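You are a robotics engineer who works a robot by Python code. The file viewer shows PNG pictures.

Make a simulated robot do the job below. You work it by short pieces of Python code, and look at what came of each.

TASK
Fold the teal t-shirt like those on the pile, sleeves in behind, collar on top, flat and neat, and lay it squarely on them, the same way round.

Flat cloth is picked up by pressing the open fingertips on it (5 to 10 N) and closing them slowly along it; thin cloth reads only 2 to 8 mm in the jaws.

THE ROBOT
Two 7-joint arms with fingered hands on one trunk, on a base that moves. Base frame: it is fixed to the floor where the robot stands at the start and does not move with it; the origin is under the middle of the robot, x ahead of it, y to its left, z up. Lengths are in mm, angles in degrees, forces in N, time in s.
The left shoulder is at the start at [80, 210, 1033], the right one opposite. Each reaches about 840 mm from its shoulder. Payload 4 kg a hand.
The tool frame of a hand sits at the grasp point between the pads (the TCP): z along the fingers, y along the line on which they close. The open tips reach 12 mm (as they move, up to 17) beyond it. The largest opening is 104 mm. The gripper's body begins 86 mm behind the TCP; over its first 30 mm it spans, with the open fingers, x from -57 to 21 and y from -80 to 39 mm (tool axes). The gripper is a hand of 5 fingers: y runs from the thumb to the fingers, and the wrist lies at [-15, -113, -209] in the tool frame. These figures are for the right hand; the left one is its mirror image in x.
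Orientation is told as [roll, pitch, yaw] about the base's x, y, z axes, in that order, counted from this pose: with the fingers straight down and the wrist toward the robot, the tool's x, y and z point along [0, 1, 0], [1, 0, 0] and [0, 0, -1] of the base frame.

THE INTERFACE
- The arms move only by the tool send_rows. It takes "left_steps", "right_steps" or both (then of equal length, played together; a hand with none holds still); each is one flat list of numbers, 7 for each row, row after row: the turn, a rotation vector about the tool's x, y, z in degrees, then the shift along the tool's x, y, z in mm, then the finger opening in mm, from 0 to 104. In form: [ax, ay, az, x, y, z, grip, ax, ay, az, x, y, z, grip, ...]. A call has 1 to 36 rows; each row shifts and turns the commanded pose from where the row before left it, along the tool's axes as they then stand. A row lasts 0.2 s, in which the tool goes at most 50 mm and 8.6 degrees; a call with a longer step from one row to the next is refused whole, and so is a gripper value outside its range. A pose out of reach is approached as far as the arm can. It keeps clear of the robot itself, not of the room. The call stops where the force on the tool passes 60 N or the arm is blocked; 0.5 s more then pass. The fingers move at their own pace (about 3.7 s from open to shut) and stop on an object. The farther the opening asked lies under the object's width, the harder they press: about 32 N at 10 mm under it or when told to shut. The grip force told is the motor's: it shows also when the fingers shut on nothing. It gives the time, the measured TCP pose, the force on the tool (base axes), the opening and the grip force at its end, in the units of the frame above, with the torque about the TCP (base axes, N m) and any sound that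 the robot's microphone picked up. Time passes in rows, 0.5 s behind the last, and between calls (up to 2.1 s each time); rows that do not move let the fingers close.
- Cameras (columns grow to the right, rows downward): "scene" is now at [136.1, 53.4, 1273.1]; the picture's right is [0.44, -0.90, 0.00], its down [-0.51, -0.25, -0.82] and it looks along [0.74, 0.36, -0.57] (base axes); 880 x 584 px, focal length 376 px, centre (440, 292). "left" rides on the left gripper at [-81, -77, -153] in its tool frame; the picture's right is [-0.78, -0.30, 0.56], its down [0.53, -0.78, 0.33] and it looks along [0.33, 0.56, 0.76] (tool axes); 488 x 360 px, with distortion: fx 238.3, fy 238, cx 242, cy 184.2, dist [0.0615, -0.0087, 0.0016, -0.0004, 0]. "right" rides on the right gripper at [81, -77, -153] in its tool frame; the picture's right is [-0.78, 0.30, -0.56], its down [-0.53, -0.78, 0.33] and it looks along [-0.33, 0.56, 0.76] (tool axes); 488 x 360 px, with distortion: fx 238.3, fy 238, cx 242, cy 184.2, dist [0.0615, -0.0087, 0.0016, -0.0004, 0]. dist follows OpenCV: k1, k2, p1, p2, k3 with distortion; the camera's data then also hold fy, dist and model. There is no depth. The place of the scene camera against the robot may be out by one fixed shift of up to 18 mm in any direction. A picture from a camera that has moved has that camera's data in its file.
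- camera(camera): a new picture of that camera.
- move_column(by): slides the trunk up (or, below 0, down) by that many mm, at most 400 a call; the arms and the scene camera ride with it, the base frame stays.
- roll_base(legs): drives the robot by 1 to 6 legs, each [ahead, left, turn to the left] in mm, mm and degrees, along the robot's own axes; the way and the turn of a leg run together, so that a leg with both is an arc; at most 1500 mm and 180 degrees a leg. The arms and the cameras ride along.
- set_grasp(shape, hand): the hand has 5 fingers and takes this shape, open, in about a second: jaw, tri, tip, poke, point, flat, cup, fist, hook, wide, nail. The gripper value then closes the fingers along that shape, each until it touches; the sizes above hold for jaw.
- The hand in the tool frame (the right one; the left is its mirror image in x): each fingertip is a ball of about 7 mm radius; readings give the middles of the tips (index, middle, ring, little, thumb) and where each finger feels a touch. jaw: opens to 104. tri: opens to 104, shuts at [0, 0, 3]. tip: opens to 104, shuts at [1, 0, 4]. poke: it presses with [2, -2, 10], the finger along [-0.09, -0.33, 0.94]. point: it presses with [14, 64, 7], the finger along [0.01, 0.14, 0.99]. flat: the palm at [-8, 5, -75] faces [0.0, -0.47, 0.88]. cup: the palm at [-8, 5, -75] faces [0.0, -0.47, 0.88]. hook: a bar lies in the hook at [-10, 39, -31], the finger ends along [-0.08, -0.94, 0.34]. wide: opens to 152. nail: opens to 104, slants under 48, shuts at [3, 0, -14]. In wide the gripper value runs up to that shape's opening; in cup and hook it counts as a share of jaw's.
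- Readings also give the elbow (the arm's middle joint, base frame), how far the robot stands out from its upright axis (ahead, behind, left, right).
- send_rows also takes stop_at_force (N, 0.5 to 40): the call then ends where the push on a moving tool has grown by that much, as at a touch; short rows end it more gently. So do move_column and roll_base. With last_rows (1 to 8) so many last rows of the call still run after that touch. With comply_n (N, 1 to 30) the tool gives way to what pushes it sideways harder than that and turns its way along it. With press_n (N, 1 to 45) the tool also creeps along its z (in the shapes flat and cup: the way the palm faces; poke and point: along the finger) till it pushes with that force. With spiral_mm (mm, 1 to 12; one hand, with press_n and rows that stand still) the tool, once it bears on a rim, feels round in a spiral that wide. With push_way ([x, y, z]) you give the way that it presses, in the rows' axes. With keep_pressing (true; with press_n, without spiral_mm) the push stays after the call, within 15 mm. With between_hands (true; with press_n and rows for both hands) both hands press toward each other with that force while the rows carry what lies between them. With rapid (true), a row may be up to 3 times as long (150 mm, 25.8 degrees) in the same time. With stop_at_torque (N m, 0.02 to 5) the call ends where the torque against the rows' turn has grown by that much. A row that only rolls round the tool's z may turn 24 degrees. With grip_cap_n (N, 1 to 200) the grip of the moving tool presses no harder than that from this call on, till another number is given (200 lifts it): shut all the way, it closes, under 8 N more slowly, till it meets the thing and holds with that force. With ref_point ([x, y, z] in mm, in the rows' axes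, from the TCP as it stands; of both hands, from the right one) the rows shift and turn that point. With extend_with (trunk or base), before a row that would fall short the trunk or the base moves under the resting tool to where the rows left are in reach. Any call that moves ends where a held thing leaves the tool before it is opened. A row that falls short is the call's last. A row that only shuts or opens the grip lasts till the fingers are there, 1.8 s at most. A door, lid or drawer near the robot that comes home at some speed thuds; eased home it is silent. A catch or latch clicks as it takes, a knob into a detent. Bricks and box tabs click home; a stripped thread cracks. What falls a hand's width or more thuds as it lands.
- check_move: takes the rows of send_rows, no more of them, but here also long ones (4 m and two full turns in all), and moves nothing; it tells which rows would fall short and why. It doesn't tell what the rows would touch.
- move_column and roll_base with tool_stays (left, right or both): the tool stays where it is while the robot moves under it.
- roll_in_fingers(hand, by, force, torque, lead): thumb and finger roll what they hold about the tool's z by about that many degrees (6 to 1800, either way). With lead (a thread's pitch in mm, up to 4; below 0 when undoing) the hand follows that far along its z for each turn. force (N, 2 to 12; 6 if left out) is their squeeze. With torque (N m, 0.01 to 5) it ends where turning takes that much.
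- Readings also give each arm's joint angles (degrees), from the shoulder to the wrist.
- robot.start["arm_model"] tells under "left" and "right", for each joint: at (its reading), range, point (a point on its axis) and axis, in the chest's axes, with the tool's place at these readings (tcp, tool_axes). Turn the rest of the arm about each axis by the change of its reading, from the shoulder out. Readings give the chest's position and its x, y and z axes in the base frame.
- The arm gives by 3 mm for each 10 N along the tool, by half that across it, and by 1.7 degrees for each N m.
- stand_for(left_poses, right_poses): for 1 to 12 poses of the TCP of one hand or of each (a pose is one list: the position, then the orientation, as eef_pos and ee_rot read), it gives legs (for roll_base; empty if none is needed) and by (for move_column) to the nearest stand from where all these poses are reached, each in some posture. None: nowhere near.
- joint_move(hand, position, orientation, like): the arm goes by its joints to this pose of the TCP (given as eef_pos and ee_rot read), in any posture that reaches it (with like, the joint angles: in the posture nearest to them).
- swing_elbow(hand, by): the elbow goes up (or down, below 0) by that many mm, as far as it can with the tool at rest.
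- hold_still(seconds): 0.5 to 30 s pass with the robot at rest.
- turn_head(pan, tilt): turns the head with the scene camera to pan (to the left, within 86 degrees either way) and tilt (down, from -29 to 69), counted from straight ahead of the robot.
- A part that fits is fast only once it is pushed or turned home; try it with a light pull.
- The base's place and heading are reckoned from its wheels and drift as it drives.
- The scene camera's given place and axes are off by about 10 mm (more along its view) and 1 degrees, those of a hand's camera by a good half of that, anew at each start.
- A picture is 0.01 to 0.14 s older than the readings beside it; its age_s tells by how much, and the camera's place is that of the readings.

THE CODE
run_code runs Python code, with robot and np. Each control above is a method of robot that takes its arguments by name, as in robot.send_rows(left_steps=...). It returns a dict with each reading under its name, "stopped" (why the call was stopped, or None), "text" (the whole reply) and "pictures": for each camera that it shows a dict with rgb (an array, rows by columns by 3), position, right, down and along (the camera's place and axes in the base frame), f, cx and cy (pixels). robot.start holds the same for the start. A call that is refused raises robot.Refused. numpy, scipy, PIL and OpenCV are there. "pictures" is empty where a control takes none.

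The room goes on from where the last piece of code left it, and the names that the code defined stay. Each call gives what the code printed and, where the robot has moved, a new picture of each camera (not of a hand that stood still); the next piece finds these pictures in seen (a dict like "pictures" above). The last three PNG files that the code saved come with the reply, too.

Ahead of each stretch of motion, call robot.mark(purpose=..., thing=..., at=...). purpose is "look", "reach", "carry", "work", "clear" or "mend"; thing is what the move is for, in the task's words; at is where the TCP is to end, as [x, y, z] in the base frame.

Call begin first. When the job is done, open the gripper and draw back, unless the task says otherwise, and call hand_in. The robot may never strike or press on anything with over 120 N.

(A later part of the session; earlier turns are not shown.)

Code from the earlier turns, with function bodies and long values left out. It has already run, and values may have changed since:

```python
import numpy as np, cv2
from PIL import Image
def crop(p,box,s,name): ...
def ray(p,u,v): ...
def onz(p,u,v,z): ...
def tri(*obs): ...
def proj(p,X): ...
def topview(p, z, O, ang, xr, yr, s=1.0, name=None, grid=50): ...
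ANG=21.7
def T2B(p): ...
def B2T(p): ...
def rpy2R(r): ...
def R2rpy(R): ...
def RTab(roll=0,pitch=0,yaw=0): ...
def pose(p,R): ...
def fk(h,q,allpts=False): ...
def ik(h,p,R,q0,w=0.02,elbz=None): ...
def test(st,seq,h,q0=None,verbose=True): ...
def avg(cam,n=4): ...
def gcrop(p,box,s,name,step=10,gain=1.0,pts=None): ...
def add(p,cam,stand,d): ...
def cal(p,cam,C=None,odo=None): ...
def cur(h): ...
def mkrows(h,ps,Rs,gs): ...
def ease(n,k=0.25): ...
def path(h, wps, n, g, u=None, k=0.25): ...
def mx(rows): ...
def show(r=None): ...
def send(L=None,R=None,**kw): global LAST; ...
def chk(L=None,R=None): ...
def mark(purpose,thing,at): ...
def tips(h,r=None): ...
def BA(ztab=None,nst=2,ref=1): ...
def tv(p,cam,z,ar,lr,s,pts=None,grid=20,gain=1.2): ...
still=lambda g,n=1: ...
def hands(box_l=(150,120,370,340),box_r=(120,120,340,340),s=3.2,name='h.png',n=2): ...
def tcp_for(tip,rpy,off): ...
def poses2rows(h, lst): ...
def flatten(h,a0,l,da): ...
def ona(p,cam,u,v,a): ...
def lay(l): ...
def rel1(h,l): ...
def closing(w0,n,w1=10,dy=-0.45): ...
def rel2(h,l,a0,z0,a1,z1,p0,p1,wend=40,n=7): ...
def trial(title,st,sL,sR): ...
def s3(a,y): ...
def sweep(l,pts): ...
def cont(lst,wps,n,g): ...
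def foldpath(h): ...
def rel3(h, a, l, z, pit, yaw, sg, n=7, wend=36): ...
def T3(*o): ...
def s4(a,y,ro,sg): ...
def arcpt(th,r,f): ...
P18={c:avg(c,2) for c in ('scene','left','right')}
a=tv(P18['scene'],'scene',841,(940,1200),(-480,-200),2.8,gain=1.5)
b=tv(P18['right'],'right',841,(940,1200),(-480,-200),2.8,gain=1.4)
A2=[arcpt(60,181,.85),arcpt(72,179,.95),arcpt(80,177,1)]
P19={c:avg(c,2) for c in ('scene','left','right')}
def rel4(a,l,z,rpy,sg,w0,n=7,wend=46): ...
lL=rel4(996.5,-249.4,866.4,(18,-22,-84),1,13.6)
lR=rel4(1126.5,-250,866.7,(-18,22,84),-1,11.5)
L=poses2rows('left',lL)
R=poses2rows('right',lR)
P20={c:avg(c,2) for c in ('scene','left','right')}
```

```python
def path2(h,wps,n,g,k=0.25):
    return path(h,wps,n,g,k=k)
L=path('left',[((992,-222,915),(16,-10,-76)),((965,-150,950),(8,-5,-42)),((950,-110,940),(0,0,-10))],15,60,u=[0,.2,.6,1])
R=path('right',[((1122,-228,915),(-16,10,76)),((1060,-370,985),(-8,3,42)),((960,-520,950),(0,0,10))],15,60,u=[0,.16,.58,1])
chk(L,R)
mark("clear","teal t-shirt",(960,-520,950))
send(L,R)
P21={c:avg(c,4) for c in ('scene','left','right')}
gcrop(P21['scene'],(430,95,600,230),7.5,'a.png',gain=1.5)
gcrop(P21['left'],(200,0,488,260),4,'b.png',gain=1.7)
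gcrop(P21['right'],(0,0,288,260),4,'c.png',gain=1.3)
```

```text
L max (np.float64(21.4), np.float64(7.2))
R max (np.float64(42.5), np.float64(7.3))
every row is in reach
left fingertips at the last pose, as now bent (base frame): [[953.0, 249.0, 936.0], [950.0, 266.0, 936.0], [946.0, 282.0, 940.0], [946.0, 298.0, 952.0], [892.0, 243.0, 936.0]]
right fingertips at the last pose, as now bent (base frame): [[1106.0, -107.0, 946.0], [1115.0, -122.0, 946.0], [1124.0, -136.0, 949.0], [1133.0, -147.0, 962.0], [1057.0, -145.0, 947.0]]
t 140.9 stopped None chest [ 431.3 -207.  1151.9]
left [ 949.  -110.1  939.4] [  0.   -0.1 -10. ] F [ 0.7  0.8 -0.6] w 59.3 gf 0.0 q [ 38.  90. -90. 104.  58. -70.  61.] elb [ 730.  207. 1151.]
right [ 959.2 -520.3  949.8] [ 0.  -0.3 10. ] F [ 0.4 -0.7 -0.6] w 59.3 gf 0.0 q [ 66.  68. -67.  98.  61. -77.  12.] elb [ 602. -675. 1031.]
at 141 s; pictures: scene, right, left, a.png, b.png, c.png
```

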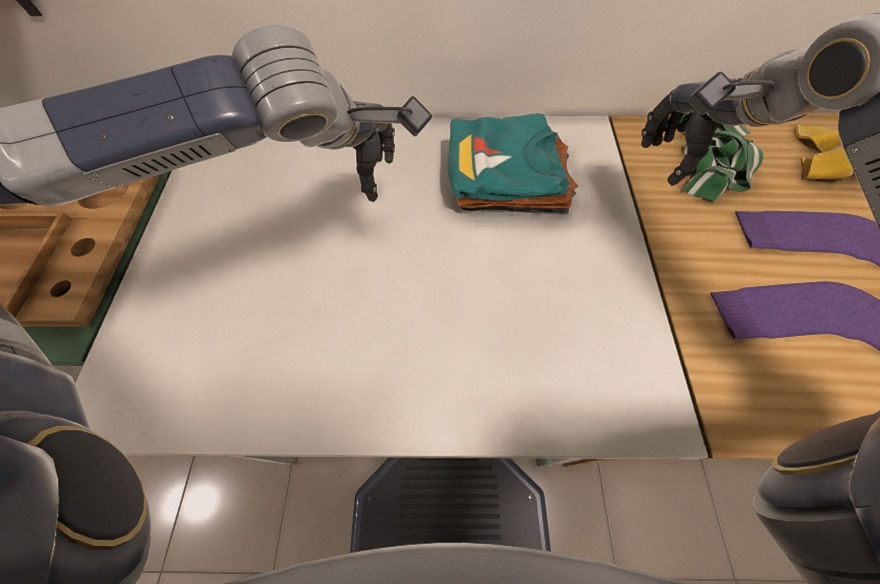

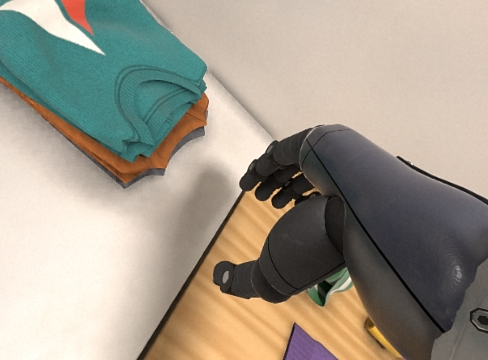

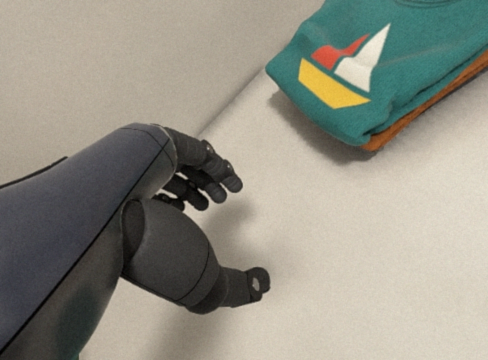

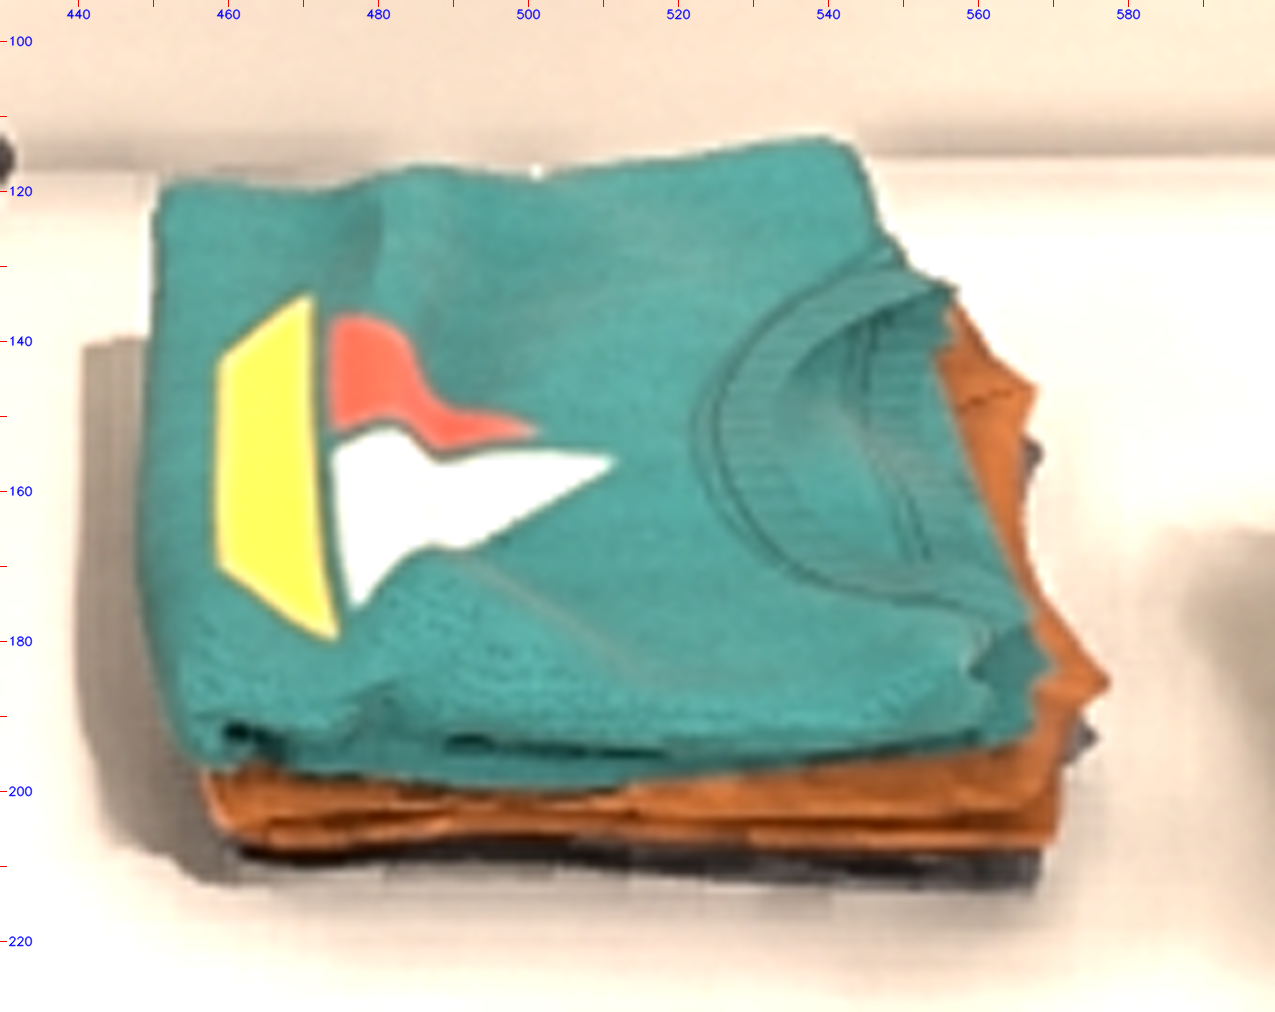

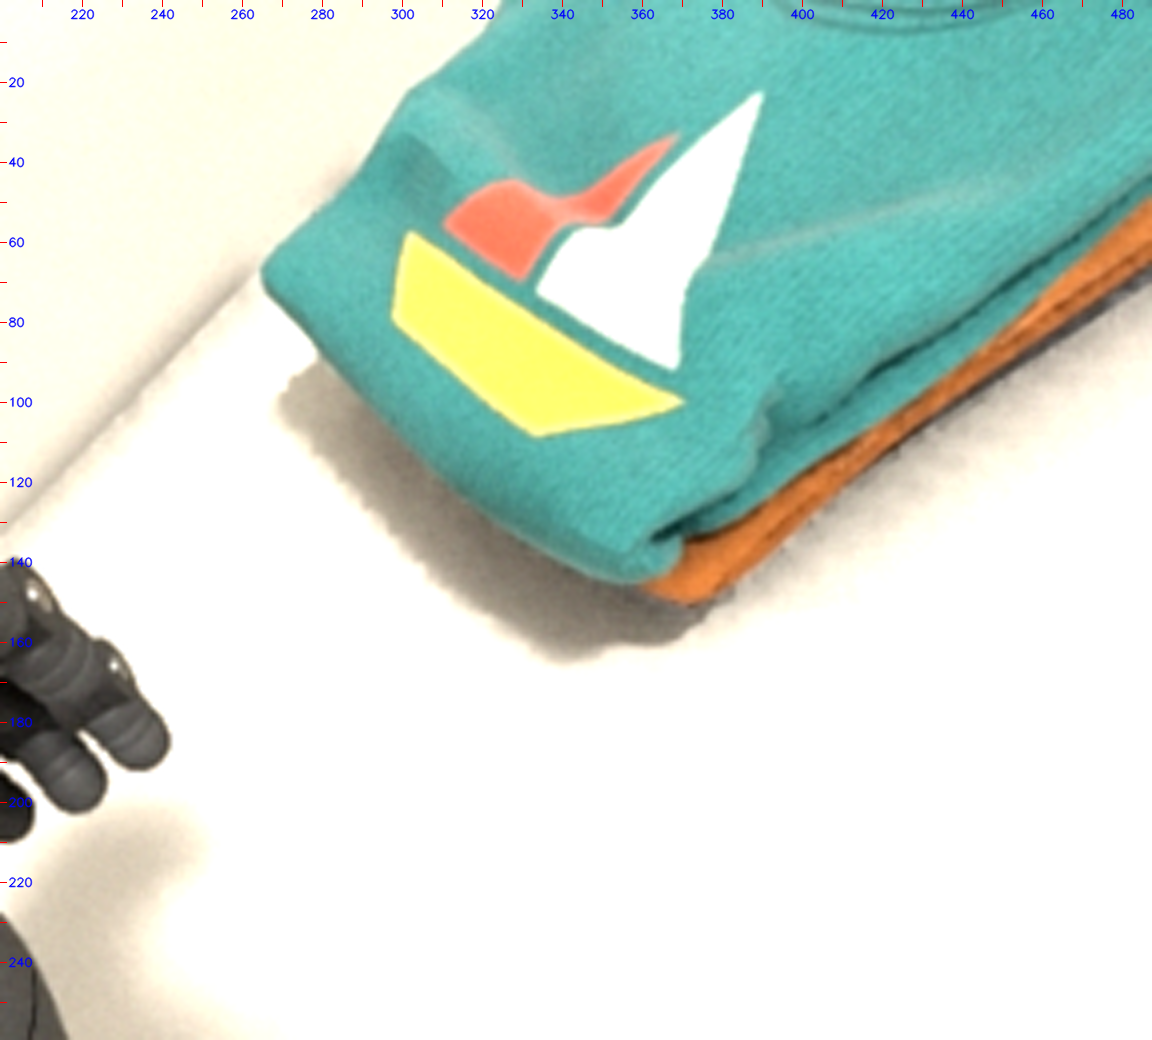

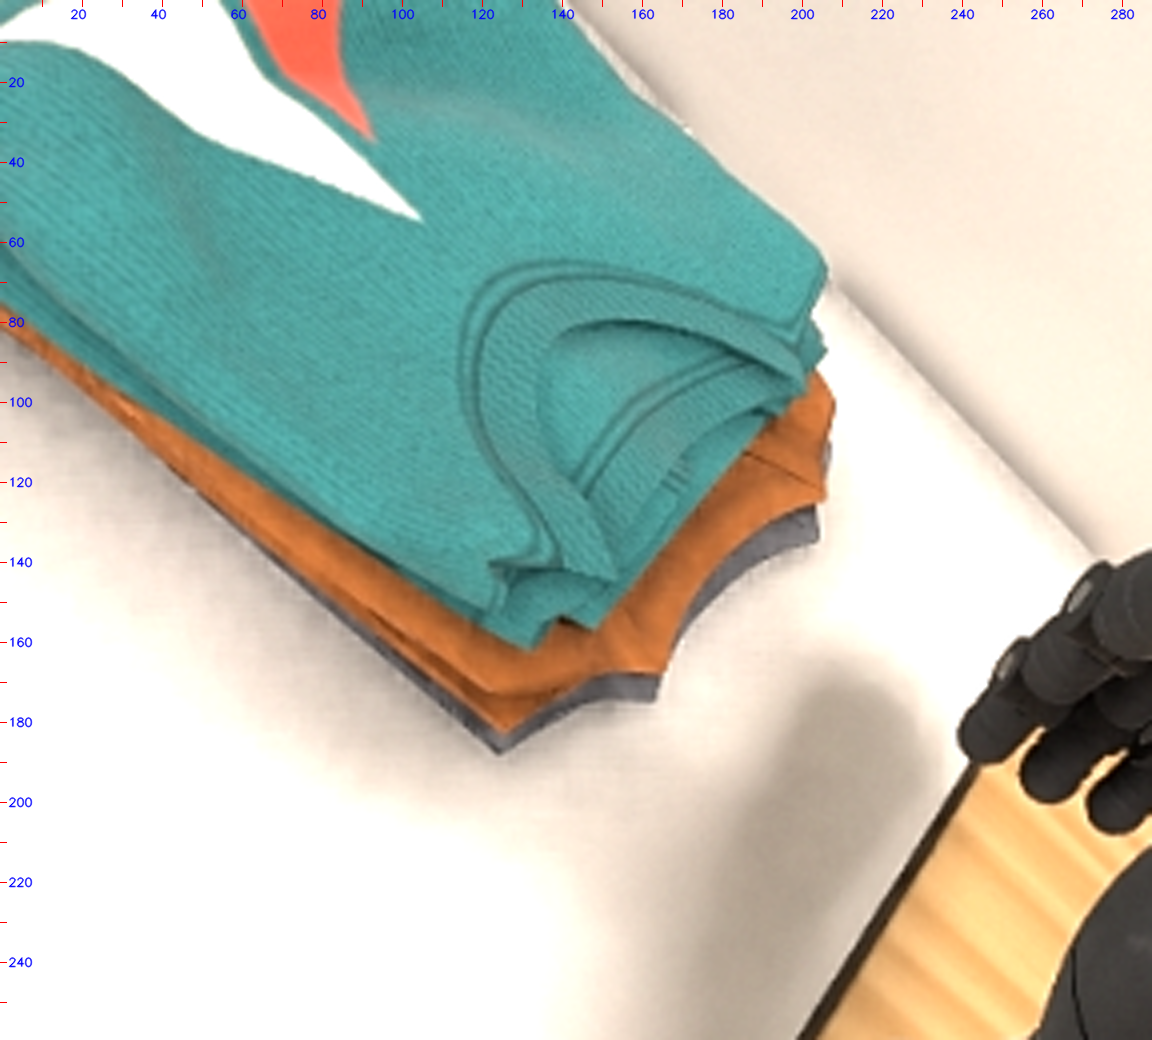

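```python
cs,cl,cr=cal(P21['scene'],'scene'),cal(P21['left'],'left'),cal(P21['right'],'right')
print('sail tip',T3((cs,512,156),(cl,390.5,22),(cr,105.5,55)))
print('red tip',T3((cs,502,152),(cl,370,32),(cr,93.5,36)))
print('hull far',T3((cs,471,133.5),(cl,301.5,57)))
print('hull near',T3((cs,474.6,180),(cl,370.5,100)))
print('hull bot far',T3((cs,458.7,142.3),(cl,297.5,79.5)))
print('hull bot near',T3((cs,458.3,170),(cl,333,108.7)))
print('white corner',T3((cs,473.7,154.5),(cl,333,72.5)))
print('hump',T3((cs,481.5,151),(cl,345,56)))
print('far fold corner',T3((cs,451,119),(cl,265,68)))
print('near fold corner',T3((cs,456,197),(cl,357,145)))
print('far shoulder',T3((cs,541,113),(cr,206,66)))
print('far collar tip',T3((cs,557,133),(cr,201,96)))
print('near collar tip',T3((cs,567,178),(cr,154,144.5)))
print('near hem',T3((cs,567,192.5),(cr,133,162)))
print('orange tip near',T3((cs,577.7,185.5),(cr,164.5,168)),'far',T3((cs,567.8,146),(cr,206,124)))
print('orange corner',T3((cs,570.5,207),(cr,125.5,182.5)))
def sweepmap(A,B,ar,lr,zs,s=2,win=21):
    best=None;sc_=[]
    def hp(im):
        g=cv2.cvtColor(im,cv2.COLOR_RGB2GRAY).astype(np.float32);g=cv2.GaussianBlur(g,(0,0),1.2);return g-cv2.GaussianBlur(g,(0,0),8)
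    for z in zs:
        a=hp(topview(A,z,(0,0),ANG,ar,lr,s,grid=0));b=hp(topview(B,z,(0,0),ANG,ar,lr,s,grid=0))
        f=lambda x:cv2.GaussianBlur(x,(0,0),win/2)
        sc_.append(f(a*b)/np.sqrt(f(a*a)*f(b*b)+1e-3))
    sc_=np.array(sc_);return np.array(zs)[sc_.argmax(0)],sc_.max(0)
ar,lr=(960,1180),(-450,-200)
for nm,B in(('L',cl),('R',cr)):
    Z,Q=sweepmap(cs,B,ar,lr,np.arange(825,900,1.5))
    print(nm,'   ',list(range(-220,-441,-20)))
    for a in range(1150,970,-20):
        print(a,' '.join(('%5.0f'%Z[int((ar[1]-a)*2),int((lr[1]-l)*2)] if Q[int((ar[1]-a)*2),int((lr[1]-l)*2)]>.7 else '    .') for l in range(-220,-441,-20)))
```

```text
sail tip (array([1055. , -325.9,  870.7]), [0.3, 0.5, 0.5])
red tip (array([1059.6, -308. ,  875.6]), [0.4, 0.3, 0.1])
hull far (array([1108.2, -256.3,  875.4]), [0.2, 0.2])
hull near (array([1002. , -258.1,  869.1]), [0.0, 0.0])
hull bot far (array([1082.2, -233.2,  878.7]), [0.3, 0.3])
hull bot near (array([1017.8, -230.8,  877. ]), [0.2, 0.2])
white corner (array([1052.1, -258.3,  878.2]), [0.1, 0.1])
hump (array([1044.4, -270.3,  892.1]), [0.5, 0.5])
far fold corner (array([1142. , -220.9,  879. ]), [1.2, 1.2])
near fold corner (array([ 989.3, -226.6,  841.8]), [0.2, 0.2])
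far shoulder (array([1166.7, -391.5,  869.5]), [0.7, 0.7])
far collar tip (array([1119.7, -416.1,  864.1]), [0.6, 0.6])
near collar tip (array([1019.2, -420.7,  853.6]), [1.3, 1.3])
near hem (array([ 990.5, -418.3,  847.2]), [0.2, 0.2])
orange tip near (array([1016.4, -445. ,  835.5]), [0.4, 0.4]) far (array([1117.7, -444. ,  834.2]), [0.3, 0.3])
orange corner (array([ 974.5, -426.7,  828.8]), [0.7, 0.7])
L     [-220, -240, -260, -280, -300, -320, -340, -360, -380, -400, -420, -440]
1150   870   870   870   882   873     .     .     .     .     .     .     .
1130   870   880   888   885     .     .     .     .     .     .     .     .
1110   862   876   876   885     .     .     .     .     .     .     .     .
1090   866   878   878   879     .     .     .     .     .     .     .     .
1070     .   876   878     .   874   872     .     .     .     .     .     .
1050   876   876   876   876   876   870     .     .     .     .     .     .
1030   876   874   874     .   870   872     .     .     .     .     .     .
1010     .   873   873   878     .   862     .     .     .     .     .     .
990     .   862   872     .   858     .     .     .     .     .     .     .
R     [-220, -240, -260, -280, -300, -320, -340, -360, -380, -400, -420, -440]
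1150     .     .     .     .   868   870   872   876   882   868   840   840
1130     .   831     .   867     .     .   885   886   864     .     .   832
1110     .   834     .     .     .     .     .   867   867   864     .     .
1090     .     .     .     .     .     .     .   868   866     .     .     .
1070     .   842     .     .   874   872   870     .     .     .     .     .
1050     .     .     .   846   872   872     .     .     .     .     .     .
1030     .     .   876   873   873   876     .   864     .     .     .   831
1010     .   856     .     .   879     .     .     .   866     .     .     .
990     .     .     .     .     .     .     .     .   852     .     .     .
at 141 s; pictures: none, as the robot has not moved
```

```python
mark("work","teal t-shirt",(1090,-262,860))
LAST=robot.set_grasp(shape='flat',hand='right');show();print(LAST['right_fingertips'])
ft=np.array(LAST['right_fingertips'])
for p in (-22,-28,-32):
    R_=rpy2R((0,p,0));print(p,'tips',(ft@R_.T).round().tolist(),'palm',R_@[-8,5,-75],'wrist',R_@[-15,-113,-209],'cam',R_@[81,-77,-153])
```

```text
t 141.8 stopped None chest [ 431.2 -207.1 1151.9]
left [ 948.8 -110.2  939.5] [ -0.   -0.1 -10.1] F [ 0.6  0.8 -0.5] w 59.3 gf 0.1 q [ 38.  90. -90. 104.  58. -70.  61.] elb [ 730.  207. 1151.]
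right [ 959.1 -520.2  950.1] [ 0.  -0.3 10. ] F [ 0.4 -0.7 -0.5] w 95.9 gf 0.1 q [ 66.  68. -67.  98.  61. -77.  12.] elb [ 603. -675. 1031.]
[[11.4, 92.3, -21.2], [-11.9, 103.9, -16.9], [-31.8, 93.4, -19.8], [-53.9, 71.7, -30.9], [47.0, 53.8, -46.7]]
-22 tips [[78.0, 11.0, 54.0], [90.0, -12.0, 55.0], [79.0, -32.0, 53.0], [55.0, -54.0, 56.0], [32.0, 47.0, 63.0]] palm [-23.5  -8.   71.4] wrist [-183.1  -15.   151.5] cam [-128.7   81.   113. ]
-28 tips [[72.0, 11.0, 62.0], [84.0, -12.0, 64.0], [73.0, -32.0, 61.0], [49.0, -54.0, 61.0], [26.0, 47.0, 66.0]] palm [-30.8  -8.   68.6] wrist [-197.9  -15.   131.5] cam [-139.8   81.    98.9]
-32 tips [[67.0, 11.0, 67.0], [79.0, -12.0, 69.0], [69.0, -32.0, 66.0], [44.0, -54.0, 64.0], [21.0, 47.0, 68.0]] palm [-35.5  -8.   66.3] wrist [-206.6  -15.   117.4] cam [-146.4   81.    88.9]
at 142 s; pictures: scene, right
```

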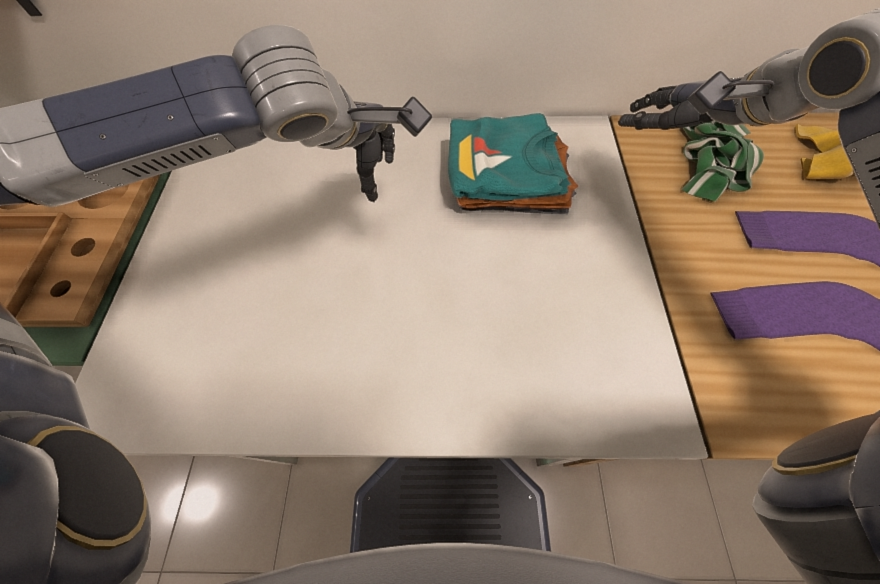

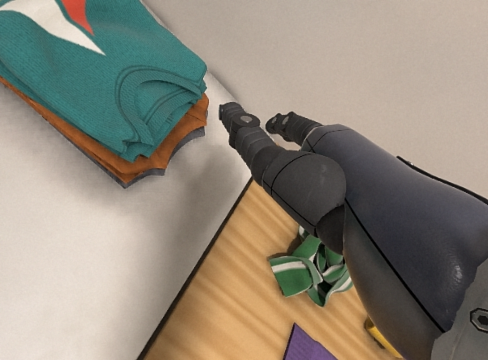

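```python
GF=104
R=path('right',[((1020,-420,905),(0,-18,5)),((1070,-275,862),(0,-32,0)),((1073,-250,835),(0,-34,0))],10,GF)
L=path('left',[((945,-45,960),(0,0,-25))],10,60)
chk(L,R)
test((431,-207,1152),[('pat',(1073,-250,782),(0,-34,0)),('pat3',(1073,-375,782),(0,-34,0))],'right',LAST['right_joint angles']);
```

```text
L max (np.float64(8.6), np.float64(1.9))
R max (np.float64(42.6), np.float64(5.9))
every row is in reach
left fingertips at the last pose, as now bent (base frame): [[931.0, 300.0, 956.0], [932.0, 317.0, 956.0], [934.0, 334.0, 960.0], [937.0, 349.0, 972.0], [857.0, 310.0, 957.0]]
right fingertips at the last pose, as now bent (base frame): [[1146.0, 199.0, 903.0], [1165.0, 183.0, 906.0], [1164.0, 160.0, 903.0], [1149.0, 130.0, 900.0], [1089.0, 215.0, 902.0]]
r pat        err   0.0  0.0 q [ 21.  42. -84.  71. -31. -51.  87.] elb [ 690. -509.  929.] wr [ 862. -265.  892.]
r pat3       err   0.0  0.0 q [ 47.  44. -95.  79. -29. -38.  84.] elb [ 639. -586.  938.] wr [ 862. -390.  892.]
at 142 s; pictures: scene
```

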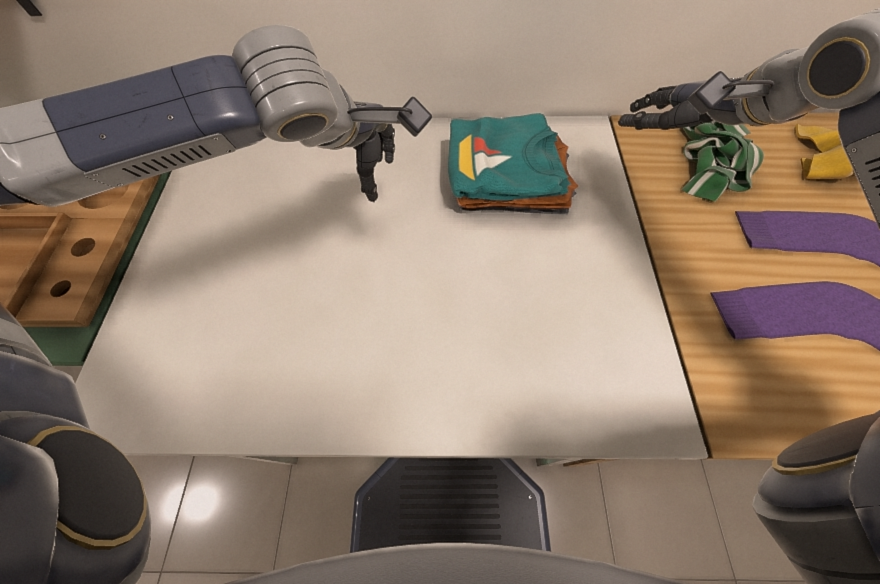

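```python
mark("work","teal t-shirt",(1073,-250,785))
send(L,R)
R=path('right',[((1073,-250,800),(0,-34,0))],4,GF)
send(None,R,stop_at_force=8)
send(None,still(GF,10),press_n=12)
print(LAST['right_fingertips'])
P22={c:avg(c,2) for c in ('scene','left')}
gcrop(P22['left'],(200,0,488,260),4,'b.png',gain=1.7)
```

```text
t 145.1 stopped None chest [ 431.3 -205.9 1151.8]
left [945.  -45.1 959.9] [  0.   -0.3 -24.8] F [1.1 0.3 0.4] w 59.3 gf 0.1 q [ 54.  90. -86. 104.  73. -61.  29.] elb [ 668.  258. 1149.]
right [1073.7 -250.5  834.4] [ -0.2 -33.6  -0. ] F [-1.6 -1.7  0.8] w 95.9 gf 0.0 q [ 21.  40. -73.  80. -26. -54.  72.] elb [ 676. -502.  918.]
t 146.9 stopped None chest [ 431.2 -205.8 1151.9]
left [944.9 -44.8 960.1] [  0.   -0.3 -24.8] F [1.  0.4 0.2] w 59.3 gf 0.1 q [ 54.  90. -86. 104.  73. -61.  29.] elb [ 668.  258. 1149.]
right [1073.1 -250.1  800.4] [ -0.2 -34.1  -0. ] F [ 1.2 -2.   2. ] w 95.9 gf 0.0 q [ 20.  37. -74.  75. -32. -50.  77.] elb [ 666. -495.  908.]
t 149.4 stopped None chest [ 429.5 -205.8 1151.9]
left [944.4 -44.8 960.4] [  0.   -0.3 -24.8] F [1.  0.4 0.3] w 59.3 gf 0.1 q [ 54.  90. -86. 104.  73. -61.  29.] elb [ 668.  258. 1148.]
right [1073.8 -249.4  794.4] [  0.4 -33.9  -0.1] F [-1.8 -1.9 11.7] w 95.9 gf 0.0 q [ 20.  37. -73.  74. -33. -48.  78.] elb [ 665. -494.  908.]
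    left_mean force: [0.81, 0.78, 0.28]
    right_mean force: [-0.01, -2.36, 8.9]
[[11.3, 96.2, -24.6], [-11.0, 105.6, -18.6], [-33.5, 97.8, -24.5], [-54.7, 76.3, -35.2], [40.2, 57.5, -46.8]]
at 149 s; pictures: scene, right, left, b.png
```

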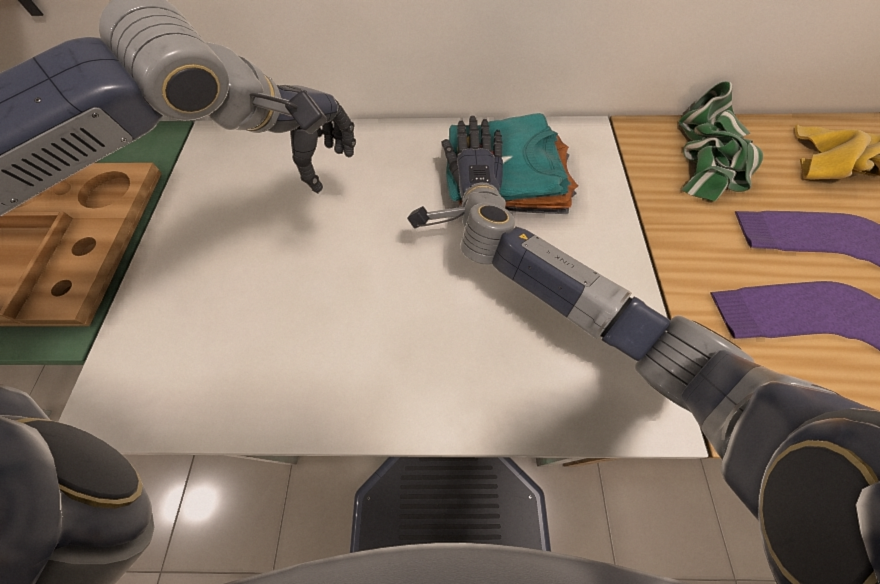

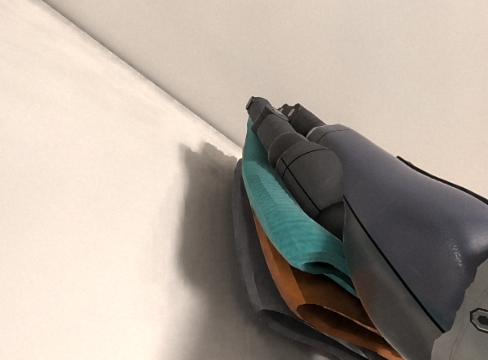

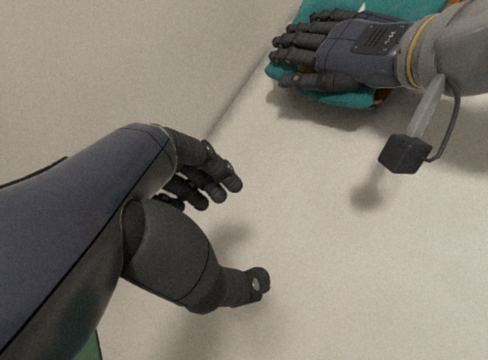

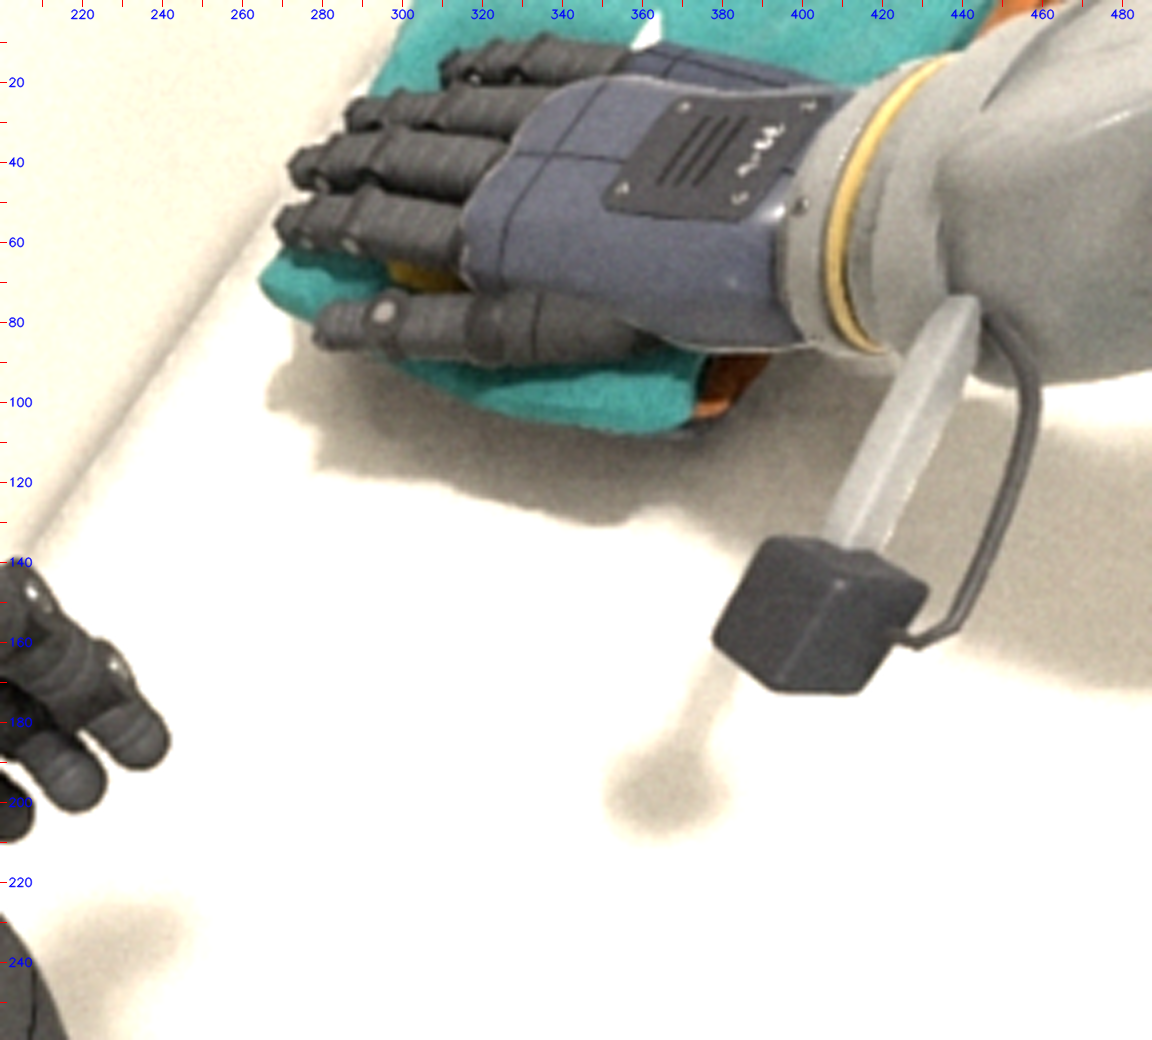

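```python
mark("work","teal t-shirt",(1076,-320,792))
R=path('right',[((1074,-256,826),(0,-34,0)),((1076,-314,826),(0,-34,0)),((1076,-320,799),(0,-34,0))],7,GF)
send(None,R)
send(None,still(GF,7),press_n=12)
P23={c:avg(c,2) for c in ('scene','left','right')}
gcrop(P23['left'],(240,0,440,160),5,'b.png',gain=1.7)
gcrop(P23['scene'],(430,95,600,230),6,'a.png',gain=1.5)
```

```text
t 151.2 stopped None chest [ 430.6 -205.9 1151.9]
left [944.6 -44.8 960.6] [  0.   -0.3 -24.8] F [1.6 0.7 1.2] w 59.3 gf 0.1 q [ 54.  90. -86. 104.  73. -61.  29.] elb [ 668.  258. 1149.]
right [1075.5 -320.4  796.7] [ -0.2 -34.1   0.1] F [ 1.7 -0.5  5.3] w 95.9 gf 0.2 q [ 35.  34. -77.  79. -30. -40.  70.] elb [ 631. -528.  900.]
t 153.3 stopped None chest [ 429.5 -205.7 1151.8]
left [944.3 -44.7 960.4] [  0.   -0.3 -24.8] F [1.5 0.6 0.9] w 59.3 gf 0.1 q [ 54.  90. -86. 104.  73. -61.  29.] elb [ 668.  258. 1148.]
right [1075.7 -319.6  794.6] [ -0.  -33.8   0.1] F [ 0.2 -1.8 12.1] w 95.9 gf 0.1 q [ 35.  34. -76.  78. -29. -40.  70.] elb [ 632. -527.  901.]
    left_mean force: [1.24, 1.07, 0.91]
    right_mean force: [0.12, -1.28, 10.53]
at 153 s; pictures: scene, right, b.png, a.png
```

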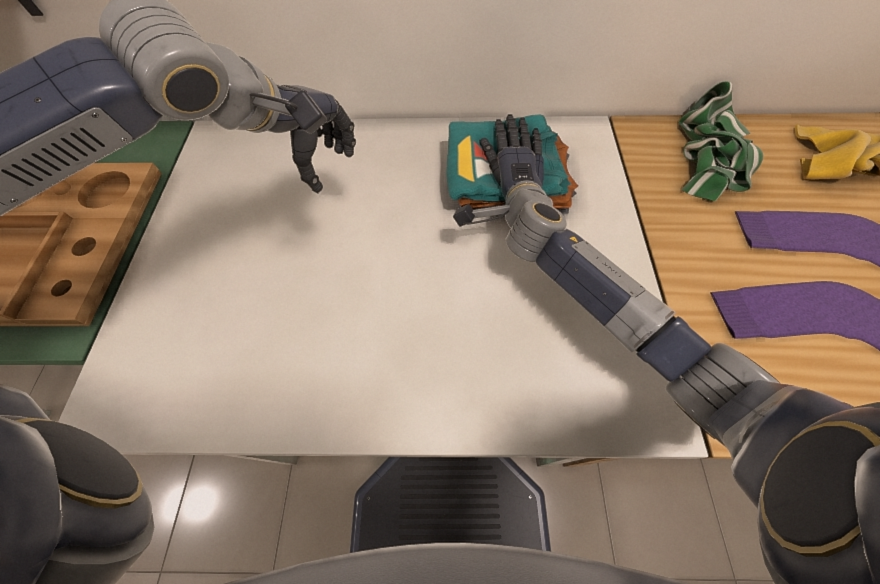

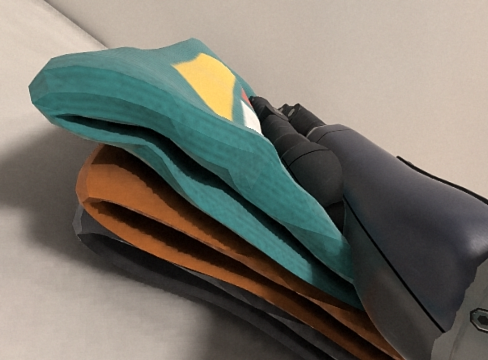

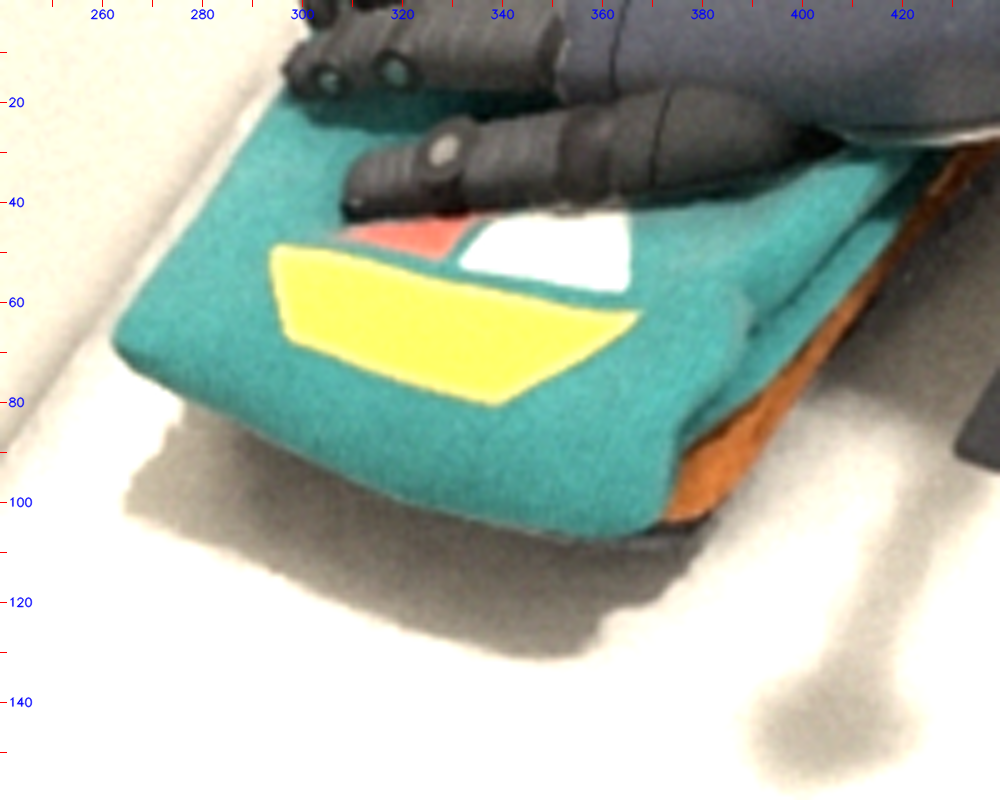

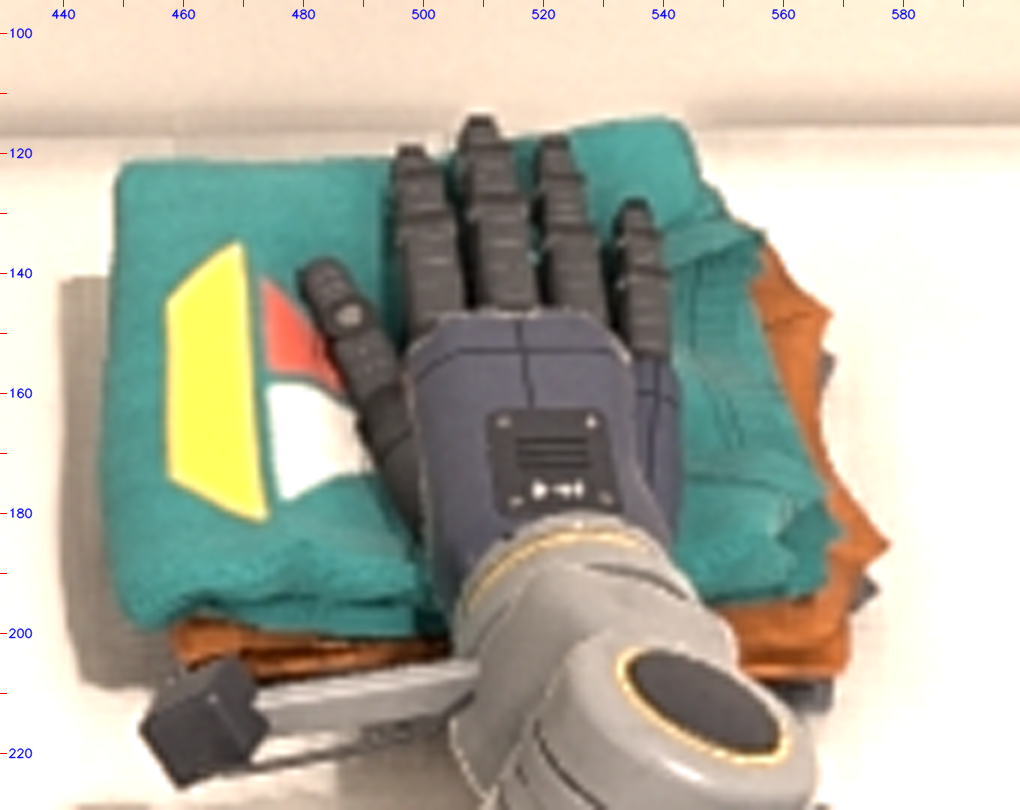

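```python
p0,R0c=cur('right');palm=p0+R0c@np.array([-8,5,-75.])
lst=[]
for i,(pt,dl,da,dz) in enumerate([(-32.5,0,0,1),(-31,0,0,1.5),(-30,0,0,1.5),(-30,-2,-.8,1.5),(-30,-5,-2,1.5),(-30,-8,-3.2,1.5),(-30,-10.5,-4.2,1.5),(-30,-12,-5,1.5)]):
    lst.append((tcp_for(palm+[da,dl,dz],(0,pt,0),[-8,5,-75]),(0,pt,0),GF))
mark("work","teal t-shirt",lst[-1][0])
send(None,poses2rows('right',lst))
P24={c:avg(c,2) for c in ('scene','left','right')}
gcrop(P24['left'],(240,0,440,160),5,'b.png',gain=1.7)
gcrop(P24['scene'],(430,95,600,230),6,'a.png',gain=1.5)
```

```text
t 155.4 stopped None chest [ 430.6 -205.3 1151.8]
left [944.8 -44.3 960.2] [  0.   -0.3 -24.8] F [1.5 0.3 0.7] w 59.3 gf 0.1 q [ 54.  90. -86. 104.  73. -61.  29.] elb [ 668.  258. 1149.]
right [1067.2 -329.9  792.5] [ -0.2 -30.4   0.2] F [1.8 2.2 9.2] w 0.0 gf 0.2 q [ 38.  35. -78.  81. -22. -42.  64.] elb [ 629. -535.  903.]
at 158 s; pictures: scene, right, b.png, a.png
```

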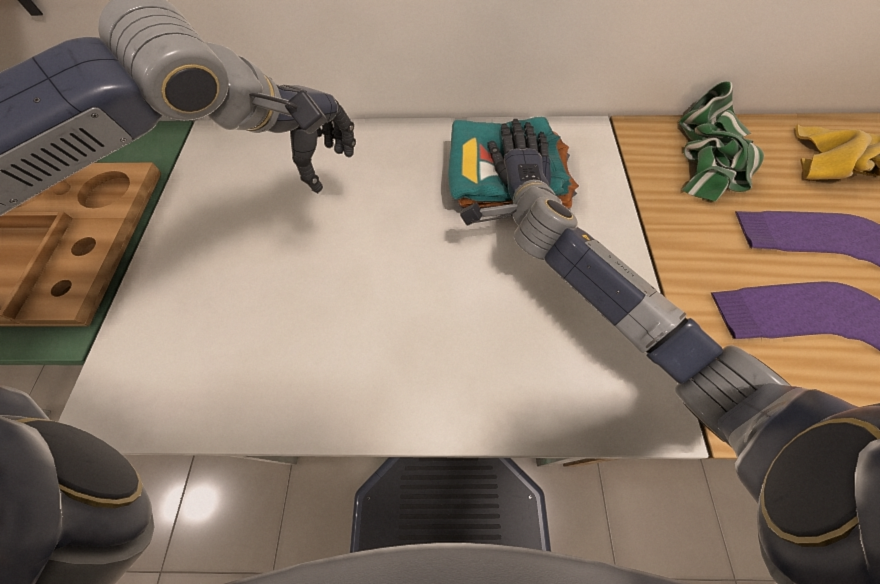

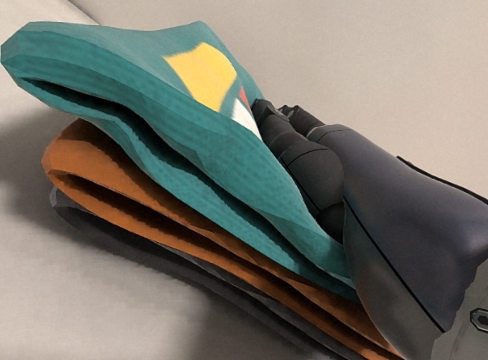

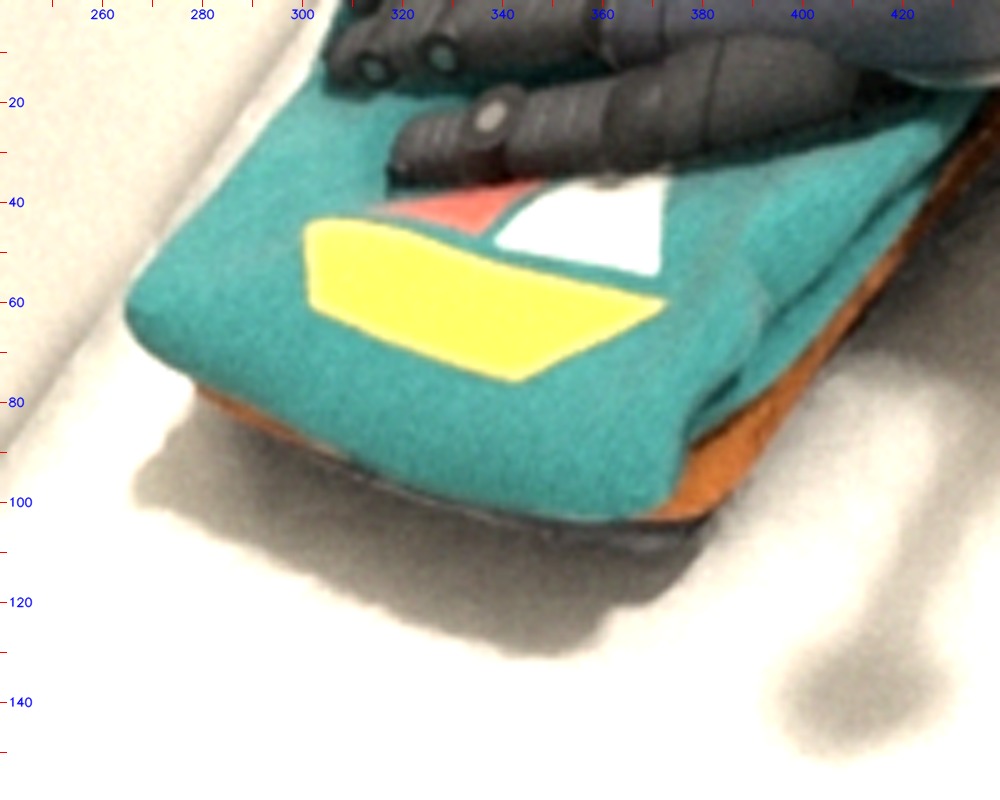

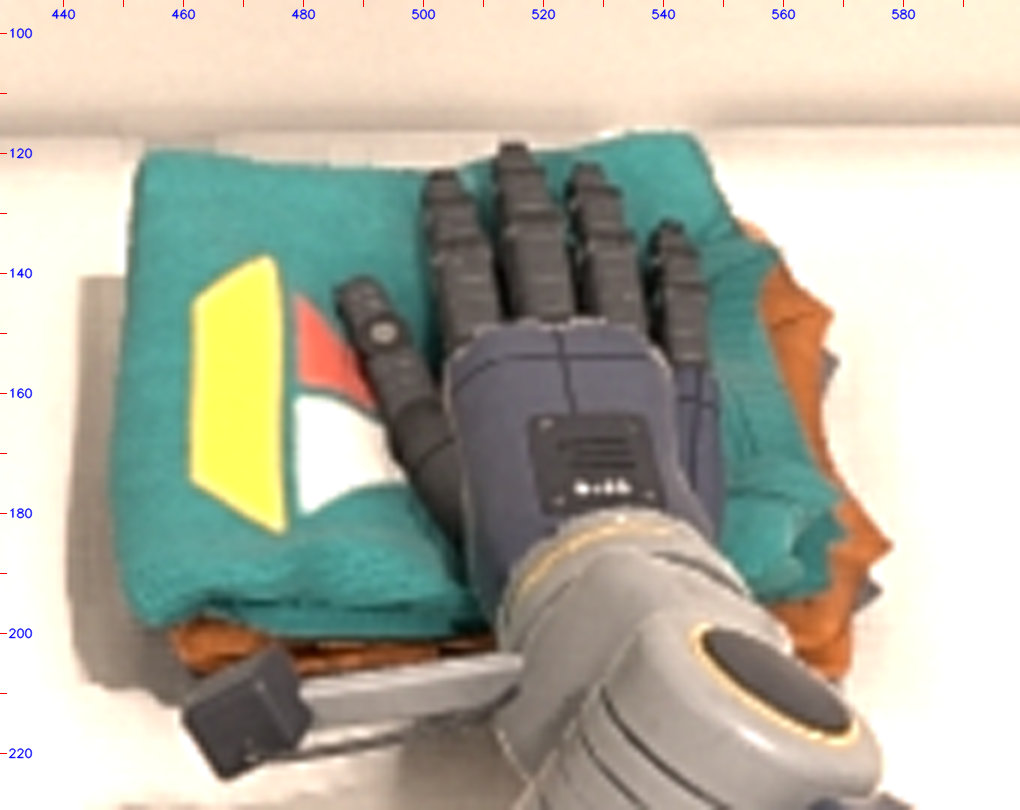

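```python
mark("work","teal t-shirt",(1078,-380,788))
R=path('right',[((1068,-334,822),(0,-30,0)),((1077,-375,822),(0,-29,0)),((1078,-380,797),(0,-29,0))],7,GF)
send(None,R)
send(None,still(GF,8),press_n=10)
P25={c:avg(c,2) for c in ('scene','left','right')}
gcrop(P25['left'],(240,0,440,160),5,'b.png',gain=1.7)
gcrop(P25['scene'],(430,95,600,230),6,'a.png',gain=1.5)
```

```text
t 160.0 stopped None chest [ 431.  -206.  1151.9]
left [944.8 -44.9 960.4] [  0.   -0.3 -24.8] F [1.5 0.6 0.6] w 59.3 gf 0.0 q [ 54.  90. -86. 104.  73. -61.  29.] elb [ 668.  258. 1149.]
right [1077.5 -382.7  794.5] [ -0.3 -29.1  -0.3] F [ 2.2 -2.3  3.3] w 95.9 gf 0.1 q [ 45.  38. -79.  80. -14. -38.  57.] elb [ 622. -558.  912.]
t 162.3 stopped None chest [ 430.2 -206.  1151.8]
left [944.6 -45.  960.3] [  0.   -0.3 -24.8] F [1.5 0.6 0.5] w 59.3 gf 0.1 q [ 54.  90. -86. 104.  73. -61.  29.] elb [ 668.  258. 1149.]
right [1077.7 -382.1  791.1] [  0.1 -29.   -0.4] F [ 2.3 -2.3  9.7] w 95.9 gf 0.0 q [ 45.  37. -79.  80. -14. -37.  57.] elb [ 621. -557.  911.]
    left_mean force: [1.22, 1.08, 0.54]
    right_mean force: [3.27, -1.28, 8.27]
at 162 s; pictures: scene, right, b.png, a.png
```

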